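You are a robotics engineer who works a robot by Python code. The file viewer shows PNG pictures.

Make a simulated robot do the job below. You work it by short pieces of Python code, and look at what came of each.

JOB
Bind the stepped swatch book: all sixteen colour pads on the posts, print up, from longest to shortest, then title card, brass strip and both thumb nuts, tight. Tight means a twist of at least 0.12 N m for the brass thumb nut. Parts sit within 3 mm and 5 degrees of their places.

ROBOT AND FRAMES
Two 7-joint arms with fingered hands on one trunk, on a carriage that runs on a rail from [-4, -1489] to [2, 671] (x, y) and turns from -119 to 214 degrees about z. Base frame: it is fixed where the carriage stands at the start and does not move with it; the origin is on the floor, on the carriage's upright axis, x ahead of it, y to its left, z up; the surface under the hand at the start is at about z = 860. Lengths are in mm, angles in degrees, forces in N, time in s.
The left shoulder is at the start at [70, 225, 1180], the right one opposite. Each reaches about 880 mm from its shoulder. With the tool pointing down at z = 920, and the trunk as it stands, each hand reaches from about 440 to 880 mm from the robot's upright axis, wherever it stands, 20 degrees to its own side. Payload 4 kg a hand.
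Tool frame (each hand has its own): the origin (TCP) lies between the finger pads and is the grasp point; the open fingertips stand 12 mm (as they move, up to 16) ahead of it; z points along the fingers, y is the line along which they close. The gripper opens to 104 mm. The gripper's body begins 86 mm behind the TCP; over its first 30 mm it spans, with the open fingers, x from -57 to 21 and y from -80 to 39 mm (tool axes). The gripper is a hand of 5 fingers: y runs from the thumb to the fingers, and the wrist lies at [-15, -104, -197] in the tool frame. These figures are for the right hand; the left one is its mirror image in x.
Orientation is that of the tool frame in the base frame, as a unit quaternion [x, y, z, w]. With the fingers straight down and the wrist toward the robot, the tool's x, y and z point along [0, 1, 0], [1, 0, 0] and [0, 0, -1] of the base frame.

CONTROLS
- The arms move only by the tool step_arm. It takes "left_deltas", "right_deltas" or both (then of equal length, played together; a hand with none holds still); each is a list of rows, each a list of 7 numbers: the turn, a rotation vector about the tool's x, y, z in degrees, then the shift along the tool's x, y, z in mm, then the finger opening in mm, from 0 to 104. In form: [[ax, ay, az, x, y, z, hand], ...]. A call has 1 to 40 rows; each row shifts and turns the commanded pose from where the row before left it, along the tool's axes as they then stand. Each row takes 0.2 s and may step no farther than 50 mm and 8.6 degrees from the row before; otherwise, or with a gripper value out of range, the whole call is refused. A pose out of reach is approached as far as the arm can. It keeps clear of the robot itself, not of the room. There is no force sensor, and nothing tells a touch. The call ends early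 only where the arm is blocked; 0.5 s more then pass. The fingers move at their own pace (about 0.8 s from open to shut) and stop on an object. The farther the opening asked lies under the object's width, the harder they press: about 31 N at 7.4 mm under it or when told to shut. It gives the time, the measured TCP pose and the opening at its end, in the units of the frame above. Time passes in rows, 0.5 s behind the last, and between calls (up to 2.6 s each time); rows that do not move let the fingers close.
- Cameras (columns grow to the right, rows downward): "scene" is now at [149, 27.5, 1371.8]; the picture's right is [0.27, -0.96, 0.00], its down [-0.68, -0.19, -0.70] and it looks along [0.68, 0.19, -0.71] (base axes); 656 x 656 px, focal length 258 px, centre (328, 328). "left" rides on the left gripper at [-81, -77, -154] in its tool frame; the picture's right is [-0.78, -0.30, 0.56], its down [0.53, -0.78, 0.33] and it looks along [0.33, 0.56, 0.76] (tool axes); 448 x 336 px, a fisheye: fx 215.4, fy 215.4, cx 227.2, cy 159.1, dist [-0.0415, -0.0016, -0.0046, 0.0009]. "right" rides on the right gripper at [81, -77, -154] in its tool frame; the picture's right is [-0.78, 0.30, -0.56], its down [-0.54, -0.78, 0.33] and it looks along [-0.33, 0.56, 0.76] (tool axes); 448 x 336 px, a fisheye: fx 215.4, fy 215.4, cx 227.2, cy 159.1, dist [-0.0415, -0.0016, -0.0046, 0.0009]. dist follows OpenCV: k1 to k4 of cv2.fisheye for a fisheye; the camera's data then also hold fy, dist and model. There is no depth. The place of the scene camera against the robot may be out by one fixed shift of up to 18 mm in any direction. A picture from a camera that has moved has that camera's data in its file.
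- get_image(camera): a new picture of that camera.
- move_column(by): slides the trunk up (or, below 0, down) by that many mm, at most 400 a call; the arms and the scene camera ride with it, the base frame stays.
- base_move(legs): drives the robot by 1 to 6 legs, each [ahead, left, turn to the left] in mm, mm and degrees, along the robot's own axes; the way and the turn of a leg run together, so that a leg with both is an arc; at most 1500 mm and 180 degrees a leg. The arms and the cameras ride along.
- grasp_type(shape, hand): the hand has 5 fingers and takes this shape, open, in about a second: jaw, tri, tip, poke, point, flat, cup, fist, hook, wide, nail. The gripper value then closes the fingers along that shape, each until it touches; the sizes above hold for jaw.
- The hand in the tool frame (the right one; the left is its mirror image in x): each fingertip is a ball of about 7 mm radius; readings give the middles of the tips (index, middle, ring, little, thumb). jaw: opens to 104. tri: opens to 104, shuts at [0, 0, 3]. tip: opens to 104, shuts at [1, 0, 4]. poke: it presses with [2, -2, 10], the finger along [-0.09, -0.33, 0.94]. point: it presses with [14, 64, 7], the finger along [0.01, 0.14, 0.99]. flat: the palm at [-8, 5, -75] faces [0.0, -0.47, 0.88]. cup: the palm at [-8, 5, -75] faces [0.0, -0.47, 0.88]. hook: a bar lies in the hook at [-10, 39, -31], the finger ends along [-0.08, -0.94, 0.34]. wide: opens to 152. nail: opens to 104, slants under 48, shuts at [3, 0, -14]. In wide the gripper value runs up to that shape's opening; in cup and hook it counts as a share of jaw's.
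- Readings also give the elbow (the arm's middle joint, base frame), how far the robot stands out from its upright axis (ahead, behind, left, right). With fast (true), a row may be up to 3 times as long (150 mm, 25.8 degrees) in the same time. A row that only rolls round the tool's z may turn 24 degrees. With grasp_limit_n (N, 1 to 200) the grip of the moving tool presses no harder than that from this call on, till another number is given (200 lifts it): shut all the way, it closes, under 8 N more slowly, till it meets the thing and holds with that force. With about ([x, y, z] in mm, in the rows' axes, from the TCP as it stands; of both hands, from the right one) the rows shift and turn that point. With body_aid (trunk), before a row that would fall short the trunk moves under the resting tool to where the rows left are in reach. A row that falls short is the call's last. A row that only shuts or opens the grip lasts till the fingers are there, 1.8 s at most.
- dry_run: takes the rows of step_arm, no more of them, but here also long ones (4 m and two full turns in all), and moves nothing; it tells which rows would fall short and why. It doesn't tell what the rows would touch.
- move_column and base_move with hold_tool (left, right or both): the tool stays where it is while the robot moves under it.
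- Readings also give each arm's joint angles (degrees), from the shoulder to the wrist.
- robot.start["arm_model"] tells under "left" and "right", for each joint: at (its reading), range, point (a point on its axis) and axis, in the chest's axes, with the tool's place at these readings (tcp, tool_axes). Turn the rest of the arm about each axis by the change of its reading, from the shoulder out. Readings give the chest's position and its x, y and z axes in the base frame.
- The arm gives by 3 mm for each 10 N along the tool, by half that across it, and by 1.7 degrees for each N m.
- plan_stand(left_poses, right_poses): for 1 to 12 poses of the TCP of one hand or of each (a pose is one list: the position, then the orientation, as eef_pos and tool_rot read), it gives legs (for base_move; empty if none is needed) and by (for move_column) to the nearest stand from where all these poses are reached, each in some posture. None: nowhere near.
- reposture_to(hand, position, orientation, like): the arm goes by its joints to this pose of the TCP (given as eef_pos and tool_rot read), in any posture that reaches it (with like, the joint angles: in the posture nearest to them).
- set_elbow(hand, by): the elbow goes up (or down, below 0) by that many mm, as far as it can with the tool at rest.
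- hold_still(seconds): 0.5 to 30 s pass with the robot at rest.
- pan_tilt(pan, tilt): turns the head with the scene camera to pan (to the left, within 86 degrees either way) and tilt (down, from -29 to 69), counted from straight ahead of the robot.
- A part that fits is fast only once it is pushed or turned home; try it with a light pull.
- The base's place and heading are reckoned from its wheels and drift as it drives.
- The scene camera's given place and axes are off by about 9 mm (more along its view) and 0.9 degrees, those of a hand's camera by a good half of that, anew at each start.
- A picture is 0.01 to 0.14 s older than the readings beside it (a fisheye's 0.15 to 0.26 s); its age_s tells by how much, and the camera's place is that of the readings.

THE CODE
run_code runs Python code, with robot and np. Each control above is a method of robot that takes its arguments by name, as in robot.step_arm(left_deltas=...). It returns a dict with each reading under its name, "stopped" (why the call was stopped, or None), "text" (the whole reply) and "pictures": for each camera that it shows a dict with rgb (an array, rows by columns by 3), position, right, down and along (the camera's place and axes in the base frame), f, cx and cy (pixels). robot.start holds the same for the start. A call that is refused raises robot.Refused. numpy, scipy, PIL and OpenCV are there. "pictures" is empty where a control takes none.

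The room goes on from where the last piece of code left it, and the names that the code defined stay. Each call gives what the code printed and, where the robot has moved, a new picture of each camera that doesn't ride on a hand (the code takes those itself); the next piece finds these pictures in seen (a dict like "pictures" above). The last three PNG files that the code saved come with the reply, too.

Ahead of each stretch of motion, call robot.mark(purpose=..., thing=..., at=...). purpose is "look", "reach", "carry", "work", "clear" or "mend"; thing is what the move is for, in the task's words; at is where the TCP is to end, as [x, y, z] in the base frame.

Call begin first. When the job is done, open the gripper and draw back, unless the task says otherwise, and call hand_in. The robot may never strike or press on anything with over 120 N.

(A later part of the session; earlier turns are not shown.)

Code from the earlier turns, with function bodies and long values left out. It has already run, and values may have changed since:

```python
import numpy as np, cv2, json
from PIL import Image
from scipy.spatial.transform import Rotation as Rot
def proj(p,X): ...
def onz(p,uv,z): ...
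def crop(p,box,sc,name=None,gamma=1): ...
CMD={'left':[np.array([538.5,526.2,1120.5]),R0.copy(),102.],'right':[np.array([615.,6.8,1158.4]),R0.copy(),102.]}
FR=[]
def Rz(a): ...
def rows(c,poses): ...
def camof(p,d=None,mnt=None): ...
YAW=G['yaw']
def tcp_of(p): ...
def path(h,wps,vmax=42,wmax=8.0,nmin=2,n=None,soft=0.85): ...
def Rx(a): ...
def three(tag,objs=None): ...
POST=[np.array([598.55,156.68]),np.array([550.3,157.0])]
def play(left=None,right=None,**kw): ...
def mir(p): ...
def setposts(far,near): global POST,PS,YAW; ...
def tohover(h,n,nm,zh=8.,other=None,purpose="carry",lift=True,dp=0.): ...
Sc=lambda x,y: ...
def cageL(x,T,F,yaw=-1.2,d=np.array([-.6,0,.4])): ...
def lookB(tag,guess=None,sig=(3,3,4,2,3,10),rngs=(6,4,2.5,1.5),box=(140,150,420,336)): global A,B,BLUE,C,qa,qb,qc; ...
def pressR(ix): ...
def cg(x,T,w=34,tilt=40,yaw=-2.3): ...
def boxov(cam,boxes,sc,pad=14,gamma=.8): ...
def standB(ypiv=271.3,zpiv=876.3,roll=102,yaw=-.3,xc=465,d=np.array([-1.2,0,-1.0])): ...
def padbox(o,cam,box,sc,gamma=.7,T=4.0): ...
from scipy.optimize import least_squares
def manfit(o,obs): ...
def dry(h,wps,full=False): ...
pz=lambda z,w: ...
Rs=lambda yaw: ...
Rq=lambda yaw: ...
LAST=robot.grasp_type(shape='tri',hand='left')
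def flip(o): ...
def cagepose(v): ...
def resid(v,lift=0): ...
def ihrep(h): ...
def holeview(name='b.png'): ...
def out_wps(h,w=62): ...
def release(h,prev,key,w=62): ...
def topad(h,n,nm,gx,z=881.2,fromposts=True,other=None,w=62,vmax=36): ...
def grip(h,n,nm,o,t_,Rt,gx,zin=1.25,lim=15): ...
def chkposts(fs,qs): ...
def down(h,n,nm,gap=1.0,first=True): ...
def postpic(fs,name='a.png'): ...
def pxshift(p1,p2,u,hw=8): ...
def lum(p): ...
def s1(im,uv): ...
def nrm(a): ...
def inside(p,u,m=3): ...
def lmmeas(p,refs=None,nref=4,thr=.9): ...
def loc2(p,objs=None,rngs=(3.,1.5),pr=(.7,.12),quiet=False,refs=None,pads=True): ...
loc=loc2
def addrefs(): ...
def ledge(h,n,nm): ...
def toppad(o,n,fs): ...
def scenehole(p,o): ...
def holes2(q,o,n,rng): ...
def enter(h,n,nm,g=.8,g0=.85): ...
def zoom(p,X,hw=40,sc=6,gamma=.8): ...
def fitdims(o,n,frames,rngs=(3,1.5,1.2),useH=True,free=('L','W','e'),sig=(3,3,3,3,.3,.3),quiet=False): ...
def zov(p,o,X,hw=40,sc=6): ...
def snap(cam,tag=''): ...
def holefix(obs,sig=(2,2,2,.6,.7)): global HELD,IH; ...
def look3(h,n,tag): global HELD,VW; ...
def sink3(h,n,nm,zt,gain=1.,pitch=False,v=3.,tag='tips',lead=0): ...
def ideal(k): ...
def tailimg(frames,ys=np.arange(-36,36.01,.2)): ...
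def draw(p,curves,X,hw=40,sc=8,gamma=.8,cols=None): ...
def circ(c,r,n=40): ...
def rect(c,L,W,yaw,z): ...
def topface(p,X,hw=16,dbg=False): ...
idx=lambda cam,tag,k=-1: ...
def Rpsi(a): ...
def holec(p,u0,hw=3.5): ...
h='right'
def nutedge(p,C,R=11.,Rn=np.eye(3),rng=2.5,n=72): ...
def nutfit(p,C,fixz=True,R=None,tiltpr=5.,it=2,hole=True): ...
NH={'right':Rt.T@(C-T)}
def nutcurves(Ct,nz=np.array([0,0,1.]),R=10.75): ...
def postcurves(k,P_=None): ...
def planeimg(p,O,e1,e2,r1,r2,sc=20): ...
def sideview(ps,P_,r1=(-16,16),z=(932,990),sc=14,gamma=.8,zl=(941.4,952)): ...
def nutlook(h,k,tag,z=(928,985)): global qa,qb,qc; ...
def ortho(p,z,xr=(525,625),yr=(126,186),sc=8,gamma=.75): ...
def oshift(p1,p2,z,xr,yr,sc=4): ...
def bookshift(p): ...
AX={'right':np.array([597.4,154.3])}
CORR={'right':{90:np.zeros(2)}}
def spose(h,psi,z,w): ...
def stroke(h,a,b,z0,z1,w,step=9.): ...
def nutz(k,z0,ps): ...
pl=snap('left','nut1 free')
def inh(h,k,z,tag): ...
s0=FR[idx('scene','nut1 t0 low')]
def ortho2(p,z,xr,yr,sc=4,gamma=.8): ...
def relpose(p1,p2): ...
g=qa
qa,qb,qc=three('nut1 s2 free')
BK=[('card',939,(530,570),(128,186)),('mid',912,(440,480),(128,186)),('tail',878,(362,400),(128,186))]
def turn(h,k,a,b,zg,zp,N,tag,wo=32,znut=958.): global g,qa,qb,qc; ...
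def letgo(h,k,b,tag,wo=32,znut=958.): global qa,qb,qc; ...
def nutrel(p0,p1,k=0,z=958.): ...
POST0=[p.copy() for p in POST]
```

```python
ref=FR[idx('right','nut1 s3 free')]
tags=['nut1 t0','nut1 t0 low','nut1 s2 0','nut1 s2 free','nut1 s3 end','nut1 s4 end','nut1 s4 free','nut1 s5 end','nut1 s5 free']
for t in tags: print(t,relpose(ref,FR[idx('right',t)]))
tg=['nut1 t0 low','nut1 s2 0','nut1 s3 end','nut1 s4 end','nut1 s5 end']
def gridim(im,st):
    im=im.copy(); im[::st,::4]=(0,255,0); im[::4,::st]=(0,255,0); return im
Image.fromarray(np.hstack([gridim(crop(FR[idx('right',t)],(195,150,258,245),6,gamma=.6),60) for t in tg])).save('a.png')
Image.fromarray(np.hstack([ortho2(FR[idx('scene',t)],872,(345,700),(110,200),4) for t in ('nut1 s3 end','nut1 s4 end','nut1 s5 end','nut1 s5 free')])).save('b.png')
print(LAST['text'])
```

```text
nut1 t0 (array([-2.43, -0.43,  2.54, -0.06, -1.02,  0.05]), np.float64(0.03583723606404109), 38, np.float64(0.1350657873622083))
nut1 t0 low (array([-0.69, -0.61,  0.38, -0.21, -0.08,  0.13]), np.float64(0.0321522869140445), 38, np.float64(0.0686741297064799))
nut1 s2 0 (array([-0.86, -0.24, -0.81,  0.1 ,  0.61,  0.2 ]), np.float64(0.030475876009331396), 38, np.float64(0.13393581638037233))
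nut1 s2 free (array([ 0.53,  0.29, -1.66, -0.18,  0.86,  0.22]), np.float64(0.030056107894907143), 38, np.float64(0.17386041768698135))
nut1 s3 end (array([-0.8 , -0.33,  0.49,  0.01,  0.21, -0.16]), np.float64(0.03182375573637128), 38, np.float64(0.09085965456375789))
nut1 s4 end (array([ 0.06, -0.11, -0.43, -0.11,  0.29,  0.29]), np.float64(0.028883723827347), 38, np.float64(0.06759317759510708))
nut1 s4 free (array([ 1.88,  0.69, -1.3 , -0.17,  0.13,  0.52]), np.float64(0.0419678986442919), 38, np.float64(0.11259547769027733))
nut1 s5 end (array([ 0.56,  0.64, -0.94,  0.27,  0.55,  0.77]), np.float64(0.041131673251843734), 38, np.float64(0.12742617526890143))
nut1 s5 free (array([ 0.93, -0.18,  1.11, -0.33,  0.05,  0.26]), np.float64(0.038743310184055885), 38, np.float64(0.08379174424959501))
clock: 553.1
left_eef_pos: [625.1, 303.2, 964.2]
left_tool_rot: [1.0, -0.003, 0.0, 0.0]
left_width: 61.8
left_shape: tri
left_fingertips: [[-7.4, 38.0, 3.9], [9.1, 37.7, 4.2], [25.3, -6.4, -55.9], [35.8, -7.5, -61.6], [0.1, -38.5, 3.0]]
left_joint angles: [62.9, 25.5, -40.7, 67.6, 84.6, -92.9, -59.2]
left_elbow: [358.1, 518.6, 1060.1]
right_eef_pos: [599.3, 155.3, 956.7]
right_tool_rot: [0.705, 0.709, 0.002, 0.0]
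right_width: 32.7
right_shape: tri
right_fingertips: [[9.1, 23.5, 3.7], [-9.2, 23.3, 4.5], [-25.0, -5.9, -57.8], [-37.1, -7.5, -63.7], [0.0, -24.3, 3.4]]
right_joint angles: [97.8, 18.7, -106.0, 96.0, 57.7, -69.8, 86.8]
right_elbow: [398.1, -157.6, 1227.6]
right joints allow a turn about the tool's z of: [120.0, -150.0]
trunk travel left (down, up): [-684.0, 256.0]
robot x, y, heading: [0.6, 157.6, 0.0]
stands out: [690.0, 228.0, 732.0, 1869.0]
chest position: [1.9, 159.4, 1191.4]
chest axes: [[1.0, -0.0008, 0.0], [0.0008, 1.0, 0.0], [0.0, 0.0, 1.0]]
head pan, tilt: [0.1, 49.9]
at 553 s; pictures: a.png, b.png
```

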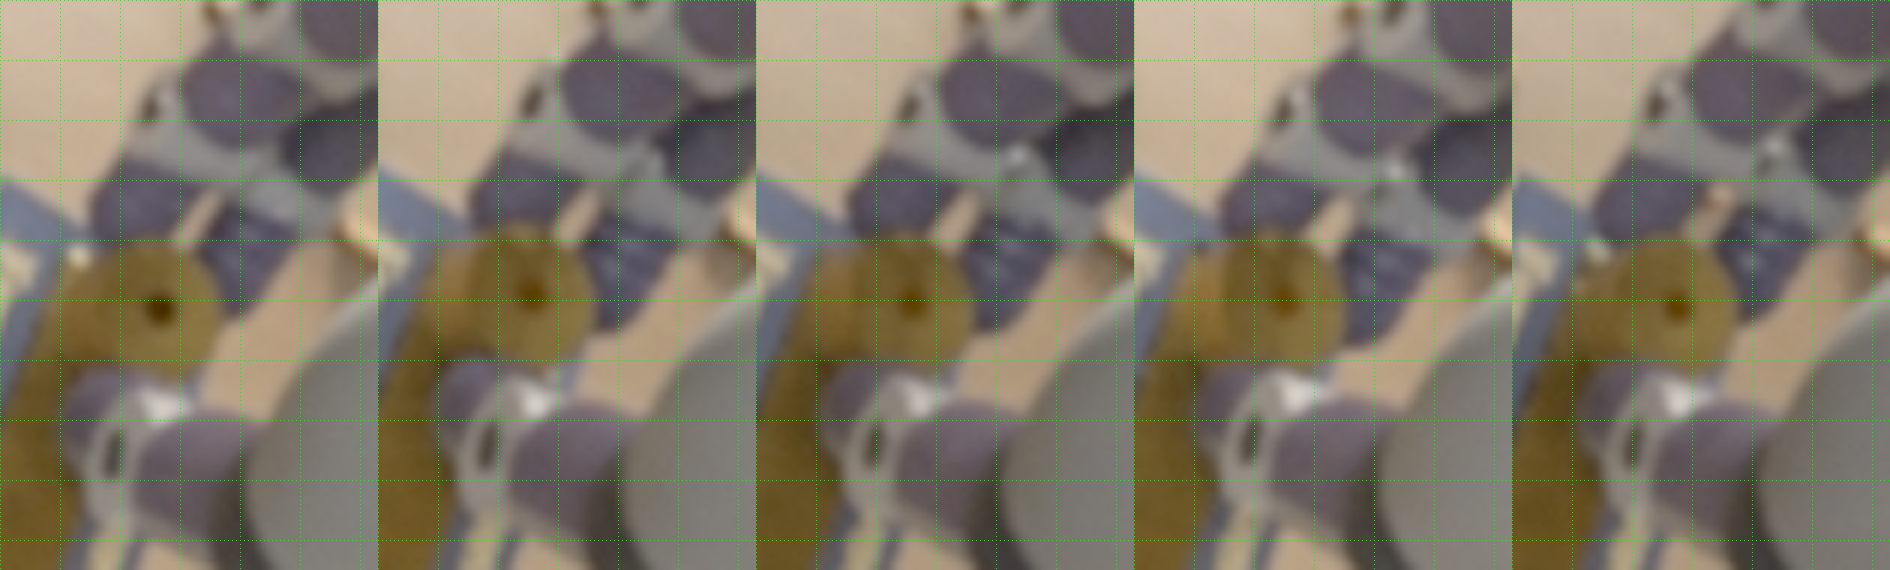

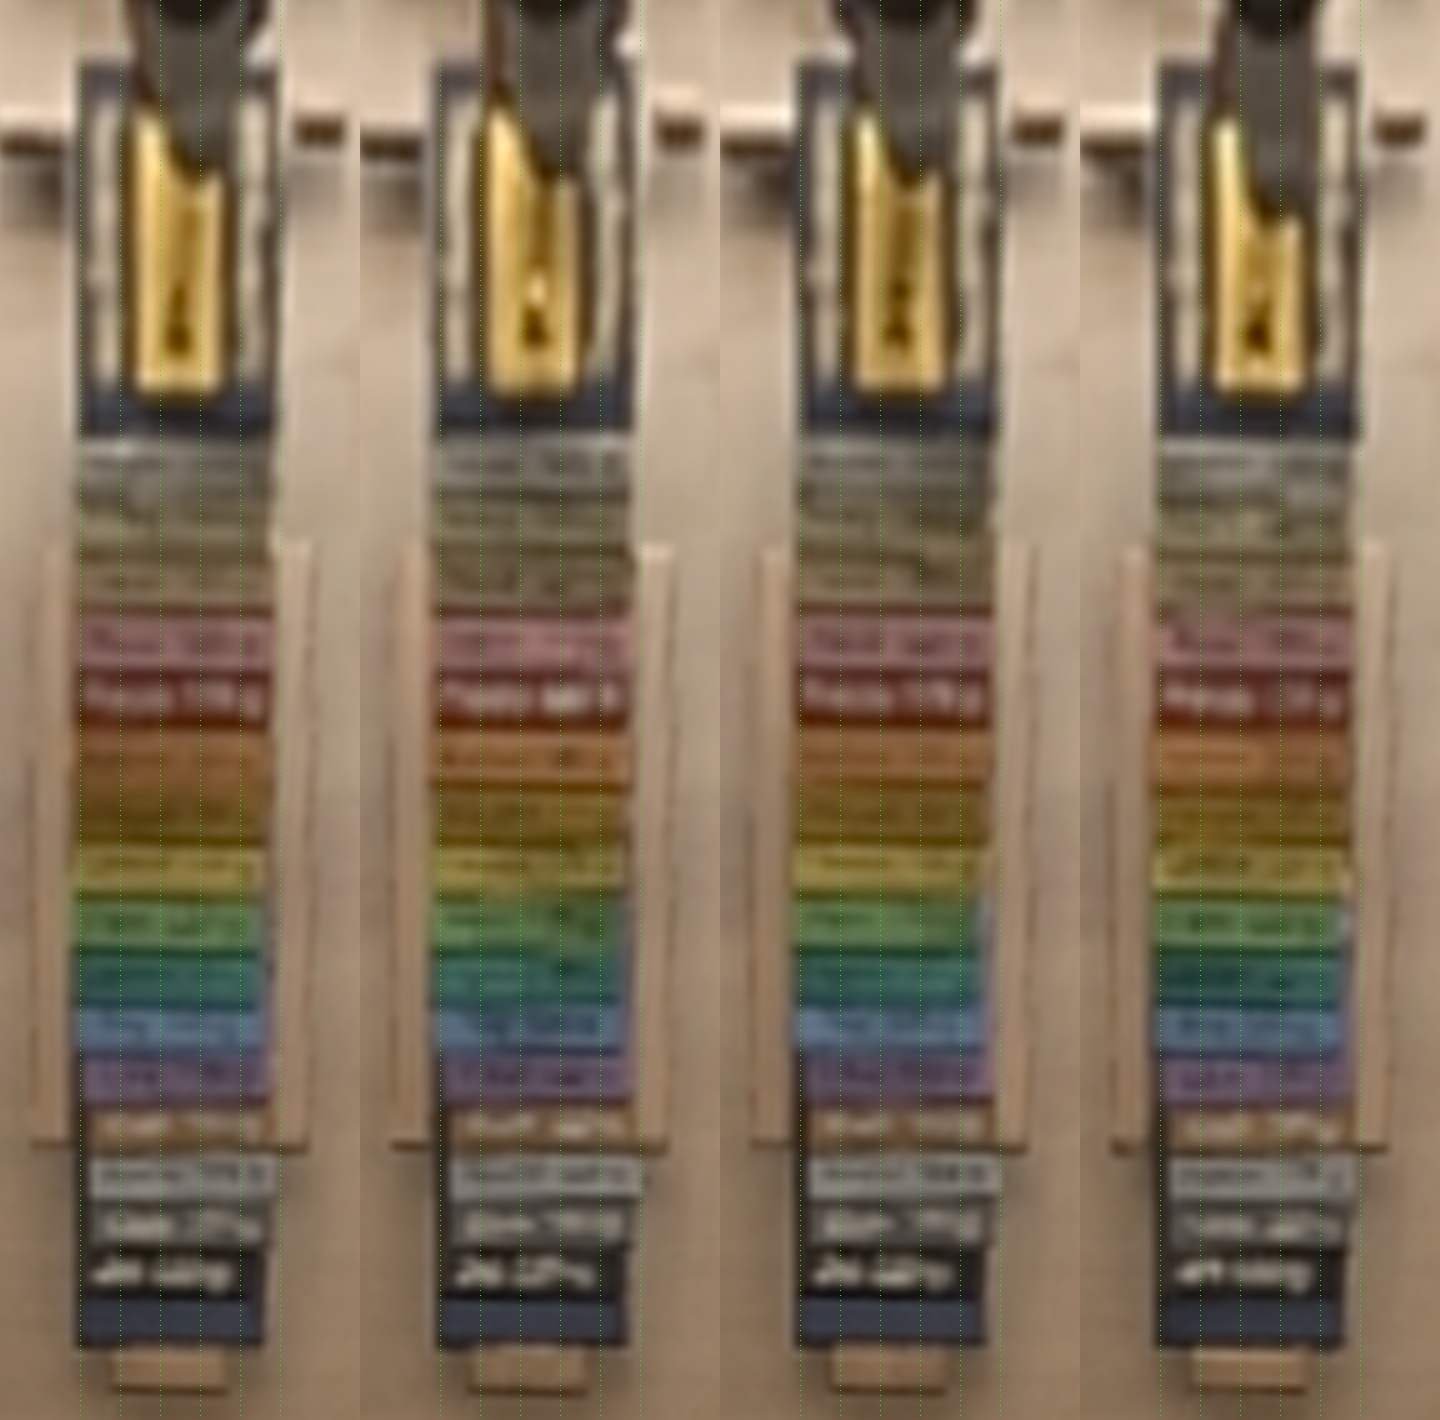

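```python
AX['right']=np.array([597.7,154.7])
turn('right',0,135,0,954.6,954.3,30,'nut1 s6',znut=956.8)
letgo('right',0,0,'nut1 s6',znut=956.8); print(nutrel(pl,qb))
tg=['nut1 t0 low','nut1 s3 end','nut1 s4 end','nut1 s5 end','nut1 s6 end']
Image.fromarray(np.hstack([gridim(crop(FR[idx('right',t)],(195,150,258,245),6,gamma=.6),60) for t in tg])).save('b.png')
```

```text
nut1 s6 open hole px [221.29 199.66] in hand [0.34 1.6 ]
right cmd [596.94 153.83 954.3 ] err [0.06 1.97 3.3 ] rot [0.16 0.16 0.49] w 9.3 t 561.8 n 20
[[6.9, 16.6, 4.0], [-9.5, 1.7, -0.9], [-25.3, -4.1, -65.3], [-35.9, -6.5, -71.4], [2.5, -13.5, 2.8]]
gripped:
   left px [214.37  89.37] closest to post axis [2.19 0.51] z 954.9
   right px [216.7  196.74] closest to post axis [3.57 3.72] z 953.69
  tri (array([599.09, 162.06, 959.13]), [array([-0.,  0.]), array([-0.,  0.])])
  book [('card', array([2.2, 4.1])), ('mid', array([1.5, 0.5])), ('tail', array([ 1.5, -1.5]))]
free: spring back (array([ 2.21,  0.09,  0.13, -0.65, -0.19, -0.22]), np.float64(0.030322539048284115), 36, np.float64(0.07818002018222359))
   left px [215.26  88.99] closest to post axis [1.99 0.45] z 953.64
   right px [215.12 199.05] closest to post axis [3.8 3.8] z 952.14
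  tri (array([598.9 , 162.57, 958.38]), [array([-0.1,  0. ]), array([-0.1,  0.2])])
  book [('card', array([1.4, 5.1])), ('mid', array([1.2, 0.7])), ('tail', array([ 1. , -1.2]))]
('nut shift', array([0.53, 6.48]), 'card shift', array([0.19, 5.56]), 'dz', np.float64(-0.58))
at 563 s; pictures: scene, a.png, b.png
```

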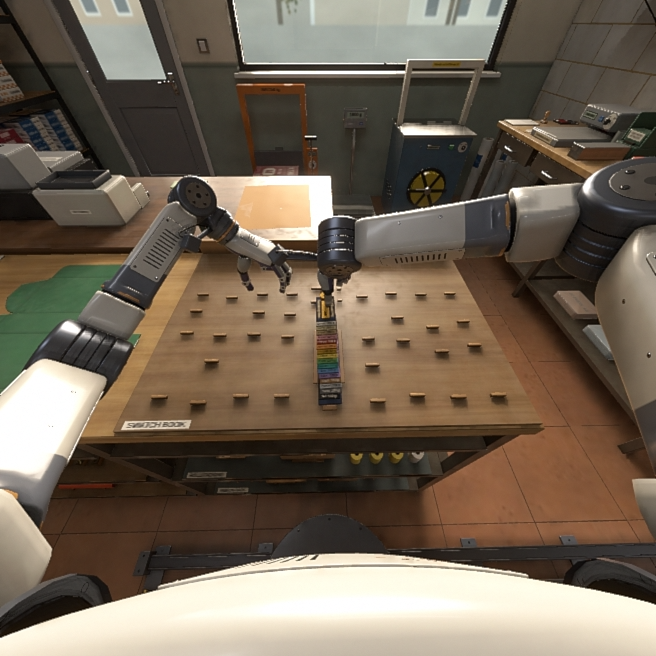

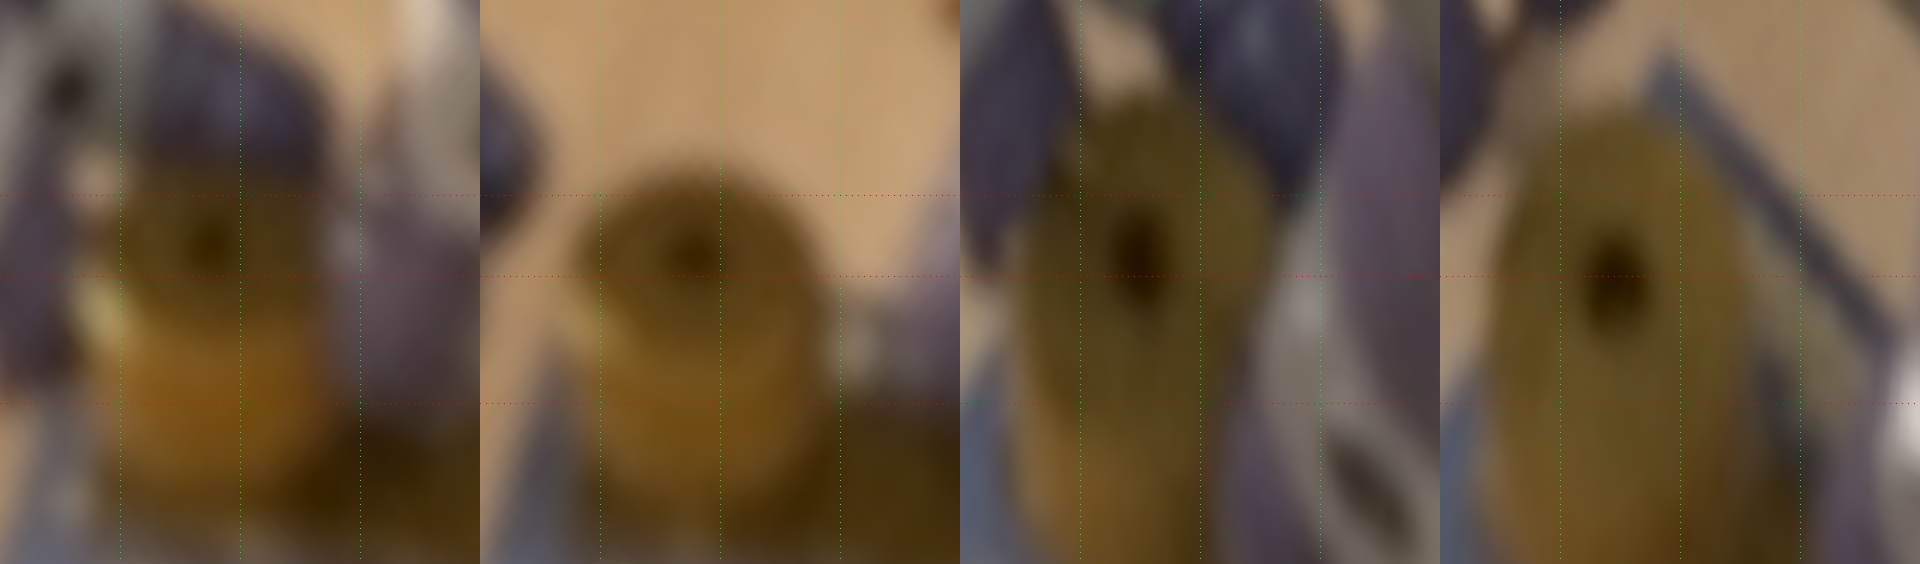

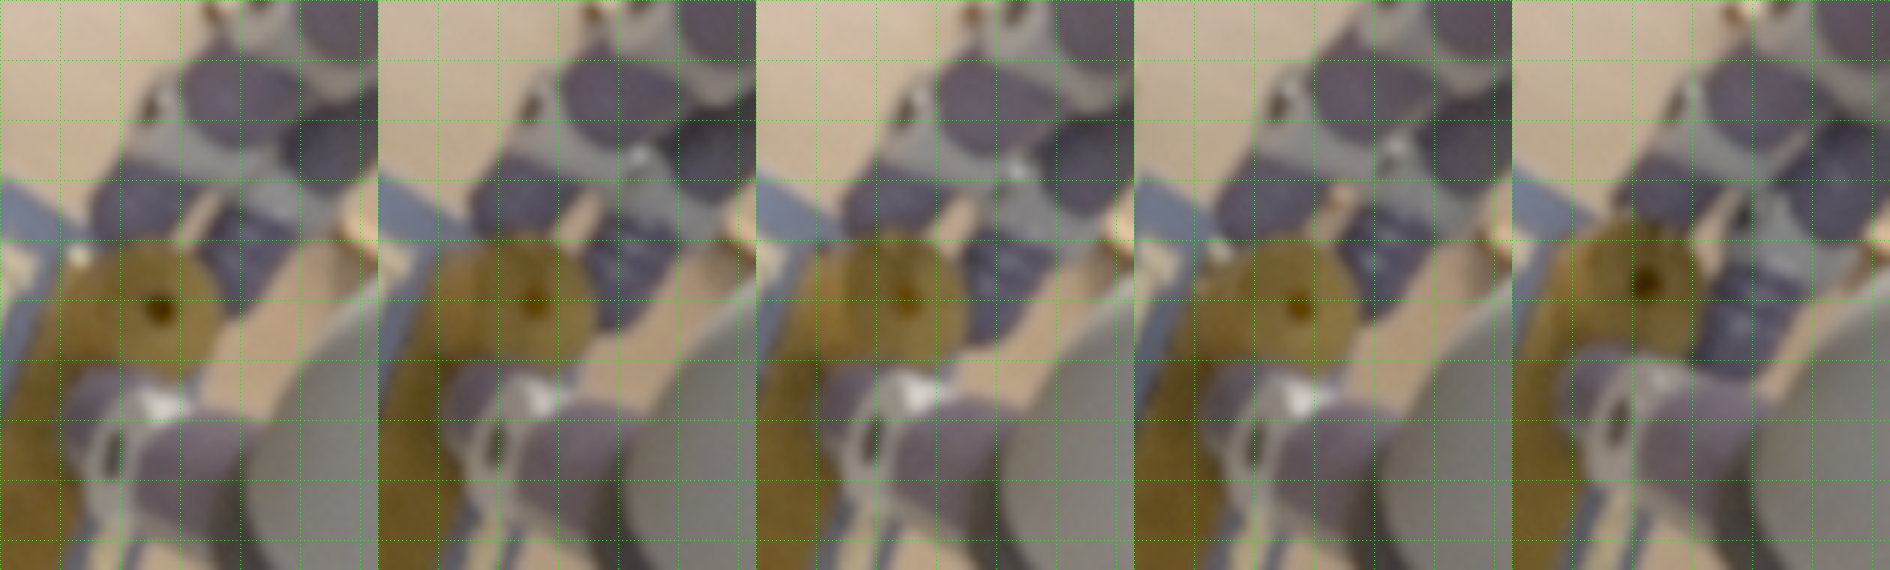

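```python
Image.fromarray(np.hstack([ortho2(FR[idx('scene',t)],872,(345,700),(110,200),4) for t in ('nut1 s5 free','nut1 s6 end','nut1 s6 free')])).save('b.png')
Image.fromarray(np.vstack([np.hstack([crop(FR[idx('left',t)],(200,25,380,150),5,gamma=.7) for t in ('nut1 s5 free','nut1 s6 free')]),np.hstack([crop(FR[idx('right',t)],(80,150,260,336),5,gamma=.7) for t in ('nut1 s5 free','nut1 s6 free')])])).save('a.png')
```

```text
at 563 s; pictures: b.png, a.png
```

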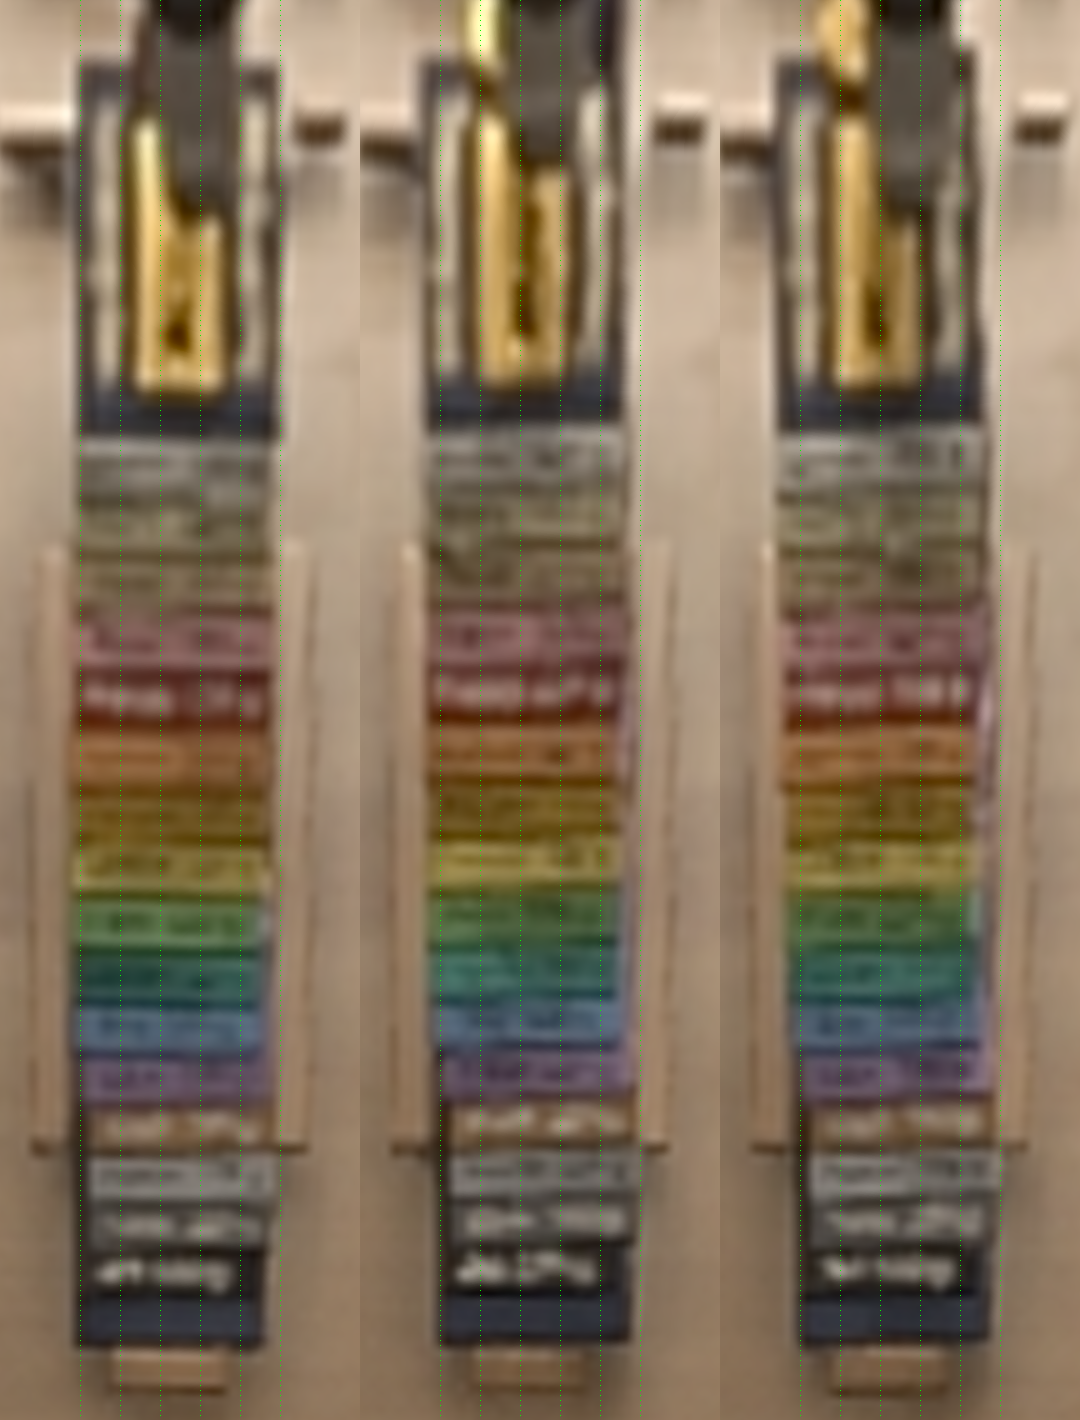

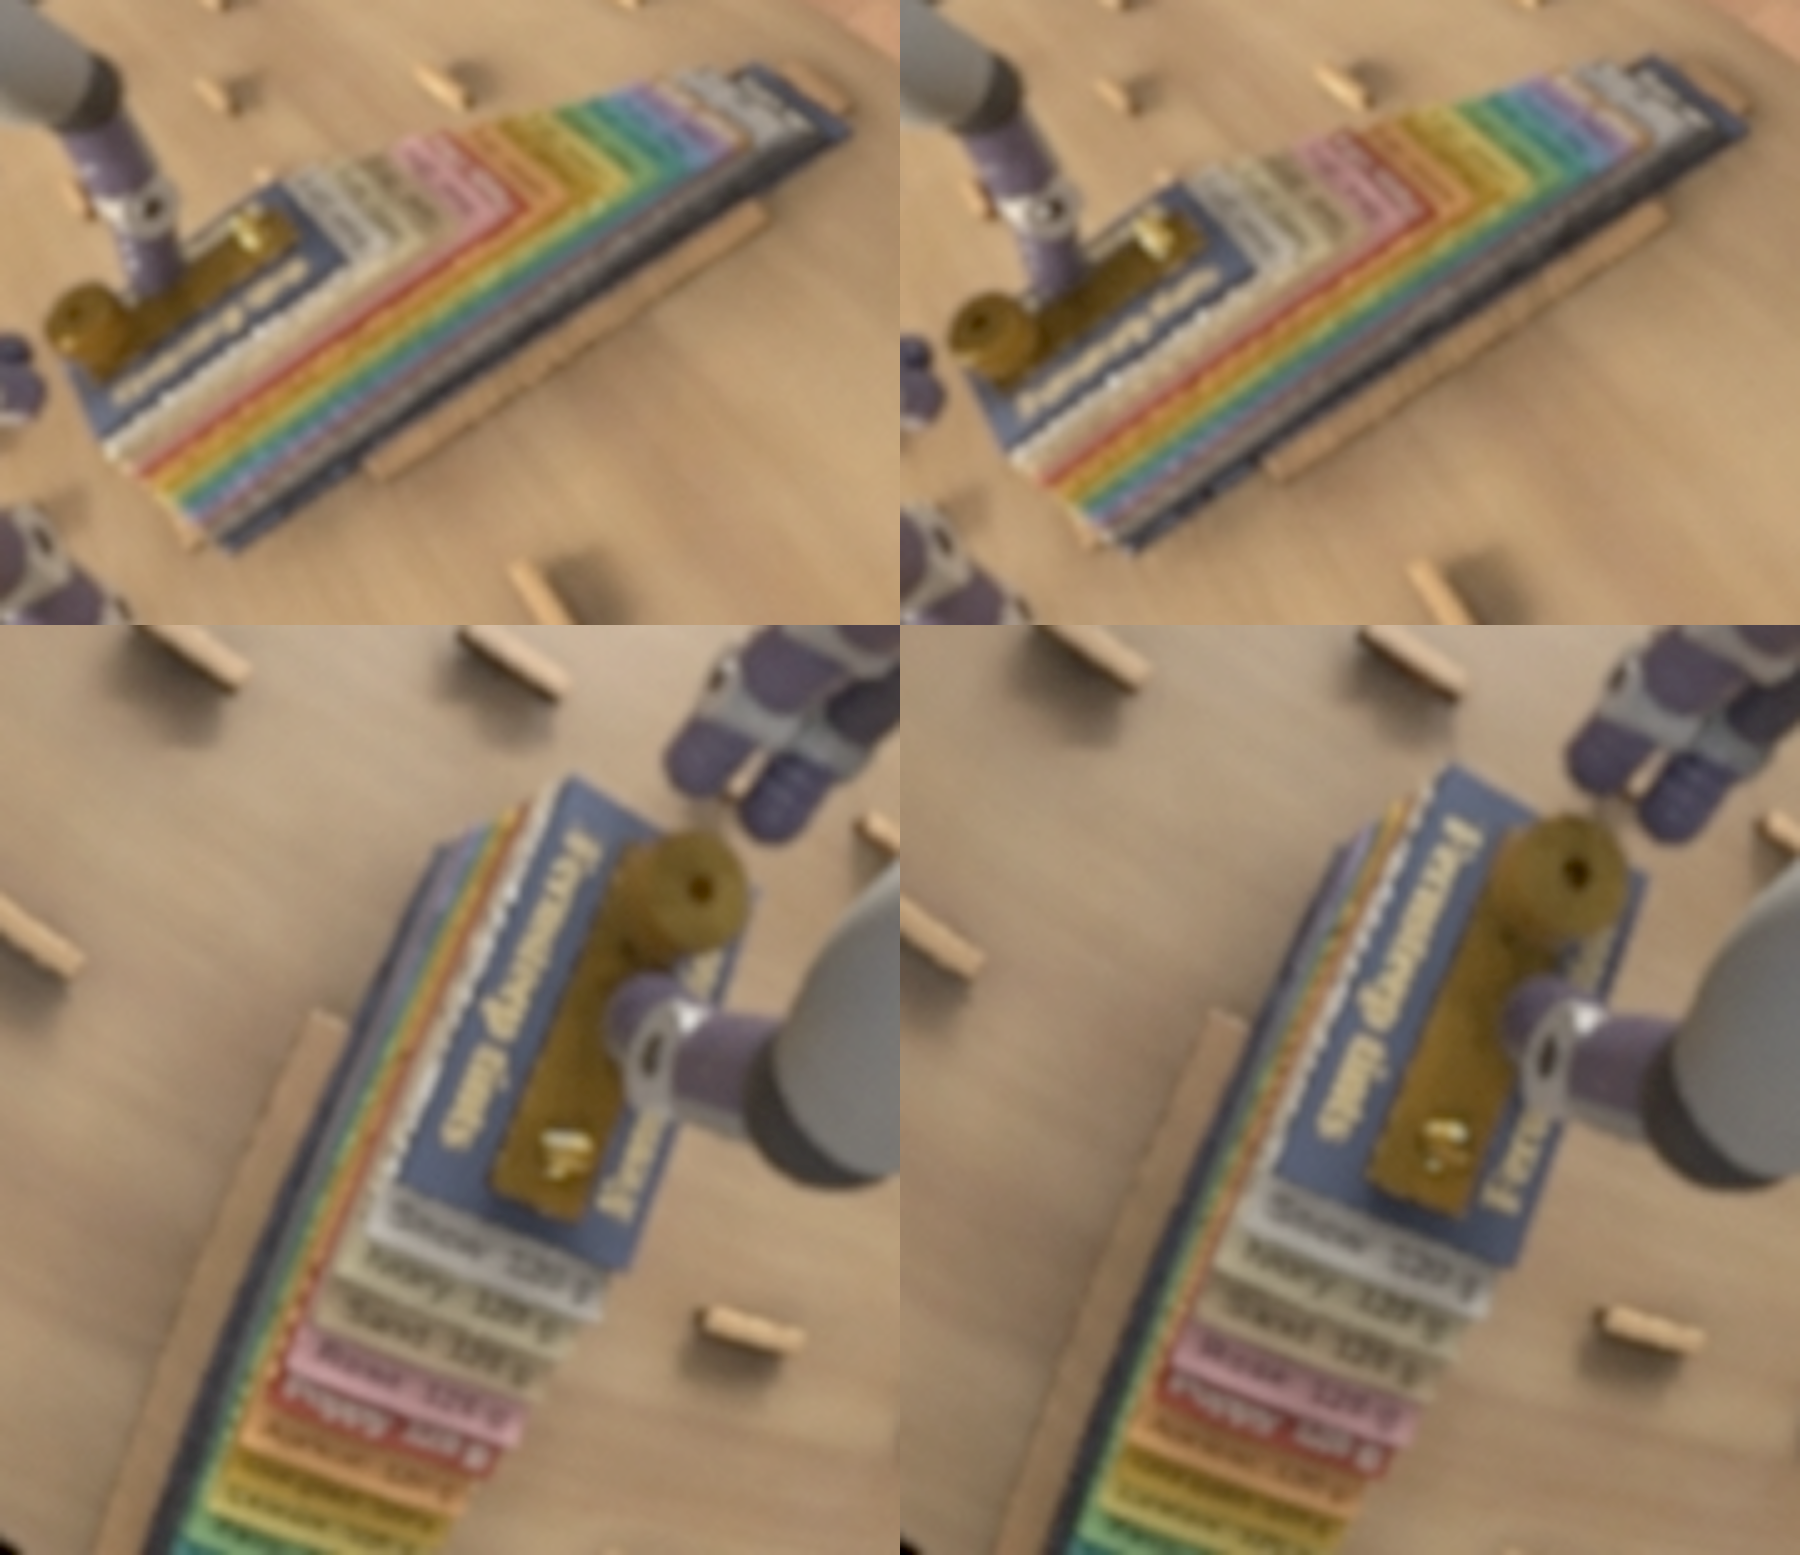

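```python
def bookpts():
    P=[]; yaw=Rz(YAW); O=np.r_[POST0[0],0]
    tails=np.linspace(372,514,16)
    for i in range(16):
        x1=tails[i+1] if i<15 else 530
        for x in np.arange(tails[i],x1,1.2):
            for y in np.arange(-25,25.1,1.2): P.append([x-O[0],y,875+4*i,0])
        for x in np.arange(tails[i]+2,612,2.):
            for dz in(-3,-1): P.append([x-O[0],23,875+4*i+dz,1])
    for x in np.arange(530,566,1.2):
        for y in np.arange(-24,24,1.2): P.append([x-O[0],y,938.4 if abs(y)>9 or x<540 else 941.4,0])
    for x in np.arange(566,614,1.2):
        for y in np.arange(14,24,1.2): P.append([x-O[0],y,938.4,2])
    for x in np.arange(360,372,1.2):
        for y in np.arange(-24,24,1.2): P.append([x-O[0],y,871,0])
    P=np.array(P); return P[:,:3]@yaw.T+O,P[:,3]
BP,BT=bookpts(); BC=np.array([598.2,155.8,868.])
def bmove(x,X): return (X-BC)@Rot.from_rotvec(np.radians(x[3:6])).as_matrix().T+BC+x[:3]
def samp(im,U):
    n=len(U); m=(-n)%100; U=np.vstack([U,np.zeros((m,2))]).astype(np.float32).reshape(-1,100,2)
    return cv2.remap(im,U[...,0],U[...,1],cv2.INTER_LINEAR).reshape(-1,3)[:n]
def bookfit(pairs,x0=np.zeros(6)):
    x=np.array(x0,float)
    for sg in(1.6,.7):
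        D=[]
        for p1,p2 in pairs:
            q1,q2=camof(p1),camof(p2); U=proj(q1,BP); m=np.ones(len(BP),bool)
            if p1['cam']=='scene': m=BT==0
            if p1['cam']=='right': m=(BT!=1)&(U[:,1]<330)&~((U[:,0]>190)&(U[:,1]>205)&(U[:,1]<270))
            if p1['cam']=='left': m=(U[:,1]>4)
            if q1['position'][1]<170: m&=BT!=1
            f=lambda p:cv2.GaussianBlur(p['rgb'].astype(np.float32),(0,0),sg)
            A=samp(f(p1),U[m]); D.append((q2,f(p2),BP[m],(A-A.mean(0))/A.std()))
        def res(x):
            o=[]
            for q2,im,X_,A in D:
                B=samp(im,proj(q2,bmove(x,X_))); o.append(((B-B.mean(0))/B.std()-A).ravel())
            return np.concatenate(o)
        st=np.array([.3,.3,.3,.2,.1,.1]); o=least_squares(res,x,jac=lambda x:np.stack([(res(x+e)-res(x-e))/(2*e.sum()) for e in np.diag(st)],1),loss='soft_l1',f_scale=.3,max_nfev=25); x=o.x
    return x,np.sqrt(np.mean(o.fun**2))
COR=np.array([[15,23,0],[15,-23,0],[-35,23,0],[-35,-23,0],[-184,23,0],[-184,-23,0],[-236,23,0],[-236,-23,0]])@Rz(YAW).T+BC
def bookrep(t1,t2,cams=('left','right','scene'),x0=np.zeros(6)):
    x,e=bookfit([(FR[idx(c,t1)],FR[idx(c,t2)]) for c in cams],x0); print(t2,'move',x,'rms',round(e,3)); return x
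x5=bookrep('nut1 t0 low','nut1 s5 free'); x6=bookrep('nut1 t0 low','nut1 s6 free',x0=[1,0,1,-3,0,0]); x6e=bookrep('nut1 t0 low','nut1 s6 end',x0=[1,0,1,-3,0,0])
print(np.c_[COR,bmove(x5,COR),bmove(x6,COR),bmove(x6e,COR)].round(1))
```

```text
nut1 s5 free move [ 0.47  1.29 -0.13  0.04 -0.09  0.47] rms 0.206
nut1 s6 free move [ 0.33  1.05  1.15 -3.72  0.06  0.81] rms 0.294
nut1 s6 end move [ 0.3   1.17  1.04 -2.79  0.39  0.86] rms 0.261
[[613.6 178.6 868.  613.8 180.  867.9 613.6 179.8 867.7 613.5 179.9 867.8]
 [612.8 132.6 868.  613.5 134.  867.9 613.5 133.9 870.6 613.5 134.  870.1]
 [563.6 179.3 868.  563.8 180.3 867.8 563.6 179.9 867.7 563.5 180.  868.2]
 [562.8 133.3 868.  563.5 134.3 867.8 563.5 134.  870.7 563.5 134.  870.4]
 [414.6 181.7 868.  414.8 181.5 867.6 414.6 180.1 867.7 414.5 180.1 869.1]
 [413.9 135.7 868.  414.5 135.5 867.6 414.5 134.2 870.7 414.5 134.1 871.3]
 [362.6 182.5 868.  362.8 181.8 867.5 362.6 180.1 867.8 362.5 180.1 869.4]
 [361.9 136.5 868.  362.5 135.8 867.5 362.5 134.2 870.8 362.5 134.2 871.7]]
at 563 s; pictures: none, as the robot has not moved
```

```python
def cardpts(k):
    O=np.r_[POST0[0],0]; P=[]
    for x in np.arange(-64,14,.8):
        for y in np.arange(11,25,.8): P.append([x,y,938.4])
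    return np.array(P)@Rz(YAW).T+O
def nutheight(t,k=0,tref='nut1 s2 free',xb=None,cams=('left','right'),z0=958.,pr=True):
    xr=BX[tref]; xb=BX[t] if xb is None else xb; out=[]
    for c in cams:
        p1,p2=FR[idx(c,tref)],FR[idx(c,t)]; q1,q2=camof(p1),camof(p2); X_=cardpts(k)
        f=lambda p:cv2.GaussianBlur(p['rgb'].astype(np.float32),(0,0),.6)
        A=samp(f(p1),proj(q1,bmove(xr,X_))); A=(A-A.mean(0))/A.std(); im=f(p2)
        def res(s):
            B=samp(im,proj(q2,bmove(xb,X_)+[s[0],s[1],0])); return ((B-B.mean(0))/B.std()-A).ravel()
        s=least_squares(res,[0,0],jac=lambda s:np.stack([(res(s+e)-res(s-e))/.6 for e in .3*np.eye(2)],1),loss='soft_l1',f_scale=.3).x
        ax=lambda z,d=(0,0):bmove(xb,np.array([[POST0[k][0]+d[0],POST0[k][1]+d[1],z]]))[0]+[s[0],s[1],0]
        u=holec(p2,proj(q2,ax(z0)),2.6); u=holec(p2,u,2.6)
        o=least_squares(lambda z:proj(q2,ax(z[0]))-u,[z0]); out.append((c,round(o.x[0],2),o.fun.round(1),s.round(1)))
    if pr: print(t,out)
    return out
BX={}
for t in ['nut1 s2 free','nut1 s3 free','nut1 s4 free']: BX[t]=bookrep('nut1 t0 low',t)
BX['nut1 s5 free']=x5; BX['nut1 s6 free']=x6; BX['nut1 t0 low']=np.zeros(6)
for t in ['nut1 t0 low','nut1 s2 free','nut1 s3 free','nut1 s4 free','nut1 s5 free','nut1 s6 free']: nutheight(t)
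```

```text
nut1 s2 free move [-0.46  0.88 -0.62  0.15  0.08  0.25] rms 0.228
nut1 s3 free move [ 0.46  1.22 -0.27  0.17 -0.03  0.4 ] rms 0.201
nut1 s4 free move [ 0.38  1.39 -0.4   0.21 -0.03  0.59] rms 0.21
nut1 t0 low [('left', np.float64(958.5), array([-0.4,  0.4]), array([ 0.3, -0.1])), ('right', np.float64(959.35), array([0.1, 0.2]), array([-0. , -0.3]))]
nut1 s2 free [('left', np.float64(958.7), array([ 0.1, -0.1]), array([0., 0.])), ('right', np.float64(959.41), array([0.1, 0.5]), array([0., 0.]))]
nut1 s3 free [('left', np.float64(958.24), array([ 0.3, -0.3]), array([-0.3,  0. ])), ('right', np.float64(958.89), array([-0. , -0.1]), array([-0.1, -0.2]))]
nut1 s4 free [('left', np.float64(957.79), array([ 0.3, -0.3]), array([-0.2, -0.1])), ('right', np.float64(958.52), array([0.1, 0.4]), array([ 0.1, -0.1]))]
nut1 s5 free [('left', np.float64(957.42), array([ 0.5, -0.5]), array([-0.3, -0.1])), ('right', np.float64(957.85), array([0., 0.]), array([-0.,  0.]))]
nut1 s6 free [('left', np.float64(957.46), array([ 0., -0.]), array([0.1, 0.1])), ('right', np.float64(958.41), array([-0., -0.]), array([0.1, 0.3]))]
at 563 s; pictures: none, as the robot has not moved
```

```python
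TILT={'right':Rx(-3.7),'left':np.eye(3)}; print(TILT['right']@[0,0,1])
def spose(h,psi,z,w):
    ks=sorted(CORR[h]); c=np.array([np.interp(psi,ks,[CORR[h][k][i] for k in ks]) for i in(0,1)]); Rm=TILT[h]@Rpsi(psi)
    return [np.r_[AX[h]+c-(Rm@NH[h])[:2],z],Rm,float(w)]
AX['right']=np.array([597.6,160.7]); NH['right']=np.array([-.2,1.1,-1.18])
robot.mark(purpose="mend",thing="thumb nut",at=[597.5,160,955.5])
P=path(h,[tuple(spose(h,15,955.5,32)),tuple(spose(h,55,955.5,32))],vmax=20,wmax=8)
print(robot.dry_run(right_deltas=rows(CMD[h],P))['text'][:60])
play(right=P+[P[-1]]*2,tol=6)
def seat(h,k,top,tag):
    global qa,qb,qc
    qa,qb,qc=three(tag); own,oth=(qa,qb) if h=='right' else (qb,qa)
    T,Rt=tcp_of(own); u=holec(own,proj(camof(own),top),4.); u=holec(own,u); C=onz(camof(own),u,top[2])
    print('tcp',T,'true-cmd',T-CMD[h][0],'hole px',u,'nut top',C,'in hand',Rt.T@(C-T))
    tips=np.array(LAST[h+'_fingertips'])[[0,1,4]]@Rt.T+T
    Image.fromarray(np.hstack([draw(own,[circ(C,10)]+[[t] for t in tips],C,40,7,.65),draw(oth,[circ(C,10)]+[[t] for t in tips],C,28,10,.65),draw(qc,[circ(C,10)]+[[t] for t in tips],C,20,14)])).save('a.png'); return Rt.T@(C-T)
top=bmove(x6,np.array([[598.2,155.8,957.6]]))[0]; print(top)
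seat(h,0,top,'nut1 s7 open')
```

```text
[0.   0.06 1.  ]
every row is in reach
right fingertips at the last pose, as 
right cmd [596.67 159.47 955.5 ] err [2.73 1.73 3.2 ] rot [0.   0.09 0.3 ] w 31.7 t 566.0 n 13
[598.58 162.66 958.56]
right nut1 s7 open d [ 0.53 -0.27 -0.47 -0.13  0.08 -0.1 ] sd [0.39 0.35 0.64 0.12 0.13 0.07] n 16 lm 5 rms 0.68
left nut1 s7 open d [ 0.31 -0.05  0.79  0.15 -0.14 -0.1 ] sd [0.14 0.16 0.15 0.08 0.07 0.03] n 28 lm 11 rms 0.83
scene nut1 s7 open d [ 0.54 -0.38  0.41  0.05  0.1  -0.03] sd [0.44 0.62 0.42 0.04 0.05 0.03] n 34 lm 14 rms 0.58
tcp [599.14 162.01 957.11] true-cmd [2.47 2.54 1.61] hole px [221.57 200.39] nut top [599.69 162.94 958.56] in hand [ 0.03  1.   -1.51]
at 566 s; pictures: scene, a.png
```

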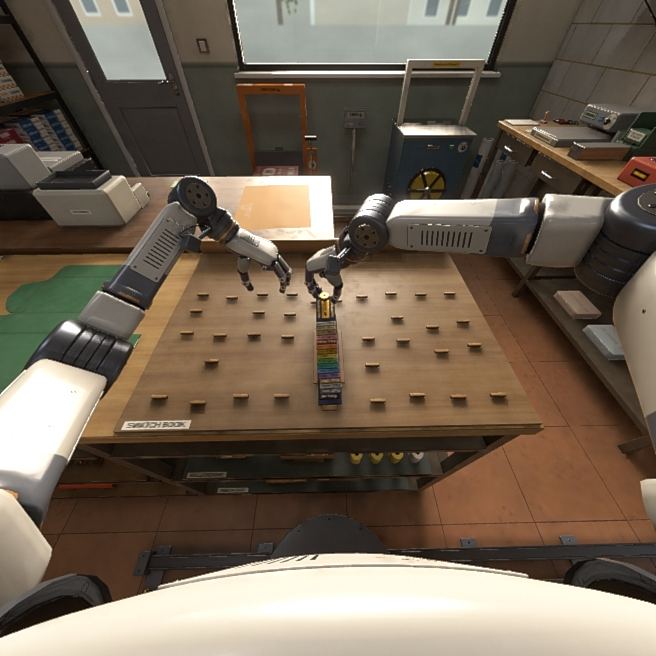

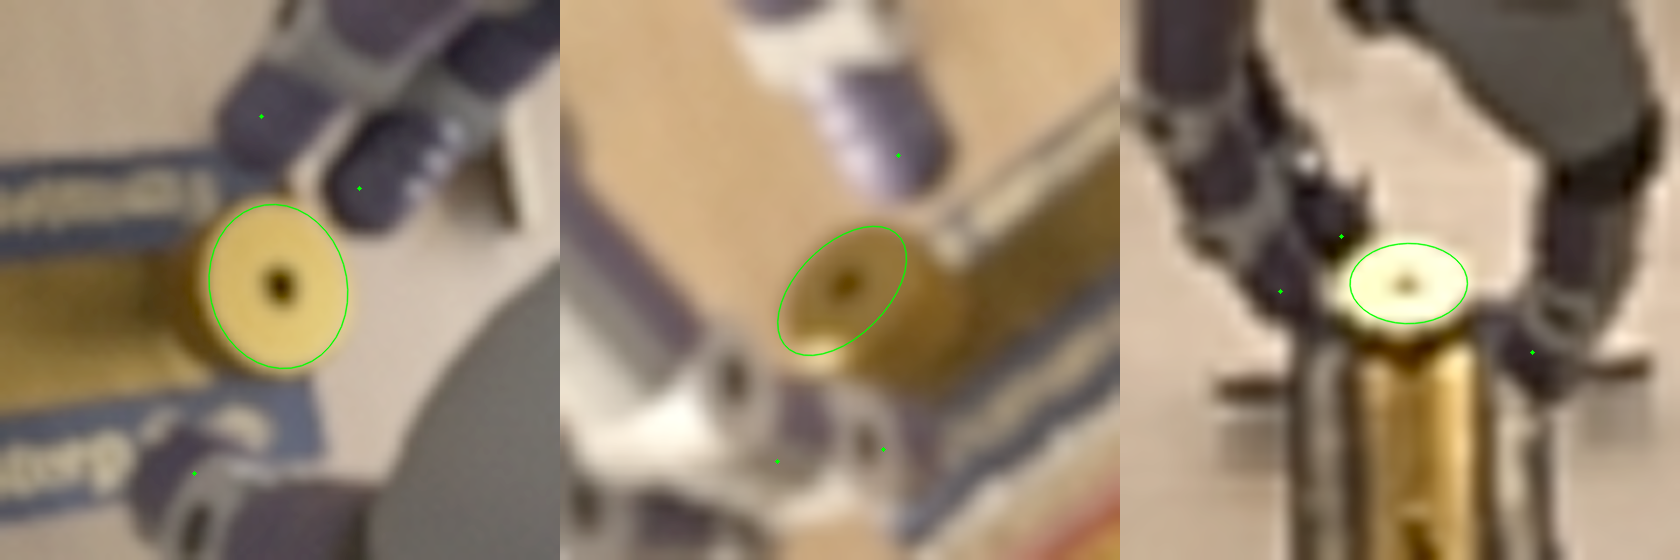

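```python
play(right=[spose(h,55,955.5,5.)]*2,grasp_limit_n=18,tol=6)
three('nut1 s7 grip'); print(LAST['right_fingertips'])
robot.mark(purpose="work",thing="thumb nut",at=[597.5,160,955.5])
CORR['right'][55]=np.array([-.13,-.37]); CORR['right'][45]=np.array([.2,-.3]); CORR['right'][0]=np.array([.6,-.2])
P=stroke(h,55,35,955.5,955.3,5.,6); play(right=P+[P[-1]]*2,tol=6)
qa,qb,qc=three('nut1 s7 35'); print(LAST['right_fingertips'])
for t in('nut1 s7 grip','nut1 s7 35'): BX[t]=bookrep('nut1 t0 low',t,('left','scene'),x6); print(holec(FR[idx('right',t)],[221.5,200.4]))
tg=['nut1 s7 grip','nut1 s7 35']
Image.fromarray(np.hstack([gridim(crop(FR[idx('right',t)],(190,150,260,245),8,gamma=.6),80) for t in tg])).save('a.png')
Image.fromarray(np.hstack([ortho2(FR[idx('scene',t)],872,(345,700),(110,200),4) for t in ['nut1 s7 open']+tg])).save('b.png')
```

```text
right cmd [596.67 159.47 955.5 ] err [3.03 2.03 3.  ] rot [0.11 0.06 0.19] w 11.2 t 567.4 n 2
right nut1 s7 grip d [ 0.69 -0.04 -0.06 -0.09  0.08  0.  ] sd [0.39 0.36 0.64 0.13 0.13 0.07] n 16 lm 5 rms 0.78
left nut1 s7 grip d [ 0.3  -0.12  0.77  0.14 -0.09 -0.1 ] sd [0.14 0.17 0.15 0.09 0.07 0.03] n 28 lm 11 rms 0.8
scene nut1 s7 grip d [ 0.54 -0.27  0.46  0.04  0.1  -0.03] sd [0.44 0.62 0.41 0.04 0.05 0.03] n 34 lm 14 rms 0.52
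[[10.5, 13.8, 5.4], [-9.2, 11.3, 3.9], [-25.2, -6.6, -62.3], [-34.0, -7.9, -68.6], [0.3, -15.6, 3.3]]
right cmd [596.87 159.88 955.3 ] err [2.53 1.62 2.9 ] rot [ 0.16 -0.09  0.33] w 10.5 t 569.1 n 7
right nut1 s7 35 d [ 0.06  0.31 -1.01  0.03 -0.05 -0.02] sd [0.3  0.38 0.36 0.12 0.19 0.05] n 14 lm 4 rms 0.59
left nut1 s7 35 d [ 0.26 -0.13  0.89  0.09 -0.12 -0.1 ] sd [0.14 0.17 0.15 0.09 0.07 0.03] n 28 lm 11 rms 0.86
scene nut1 s7 35 d [ 0.12 -0.45  0.12  0.05  0.05 -0.02] sd [0.42 0.57 0.39 0.04 0.05 0.03] n 34 lm 14 rms 0.59
[[9.0, 11.9, 5.0], [-9.0, 11.0, 2.8], [-25.1, -3.4, -65.5], [-36.6, -5.5, -70.9], [0.3, -15.6, 3.3]]
nut1 s7 grip move [ 0.24  1.19  0.97 -3.01  0.22  0.76] rms 0.381
[221.31 201.19]
nut1 s7 35 move [ 0.34  0.61  1.   -2.91  0.08  0.39] rms 0.343
[221.9 202.5]
at 569 s; pictures: scene, a.png, b.png
```

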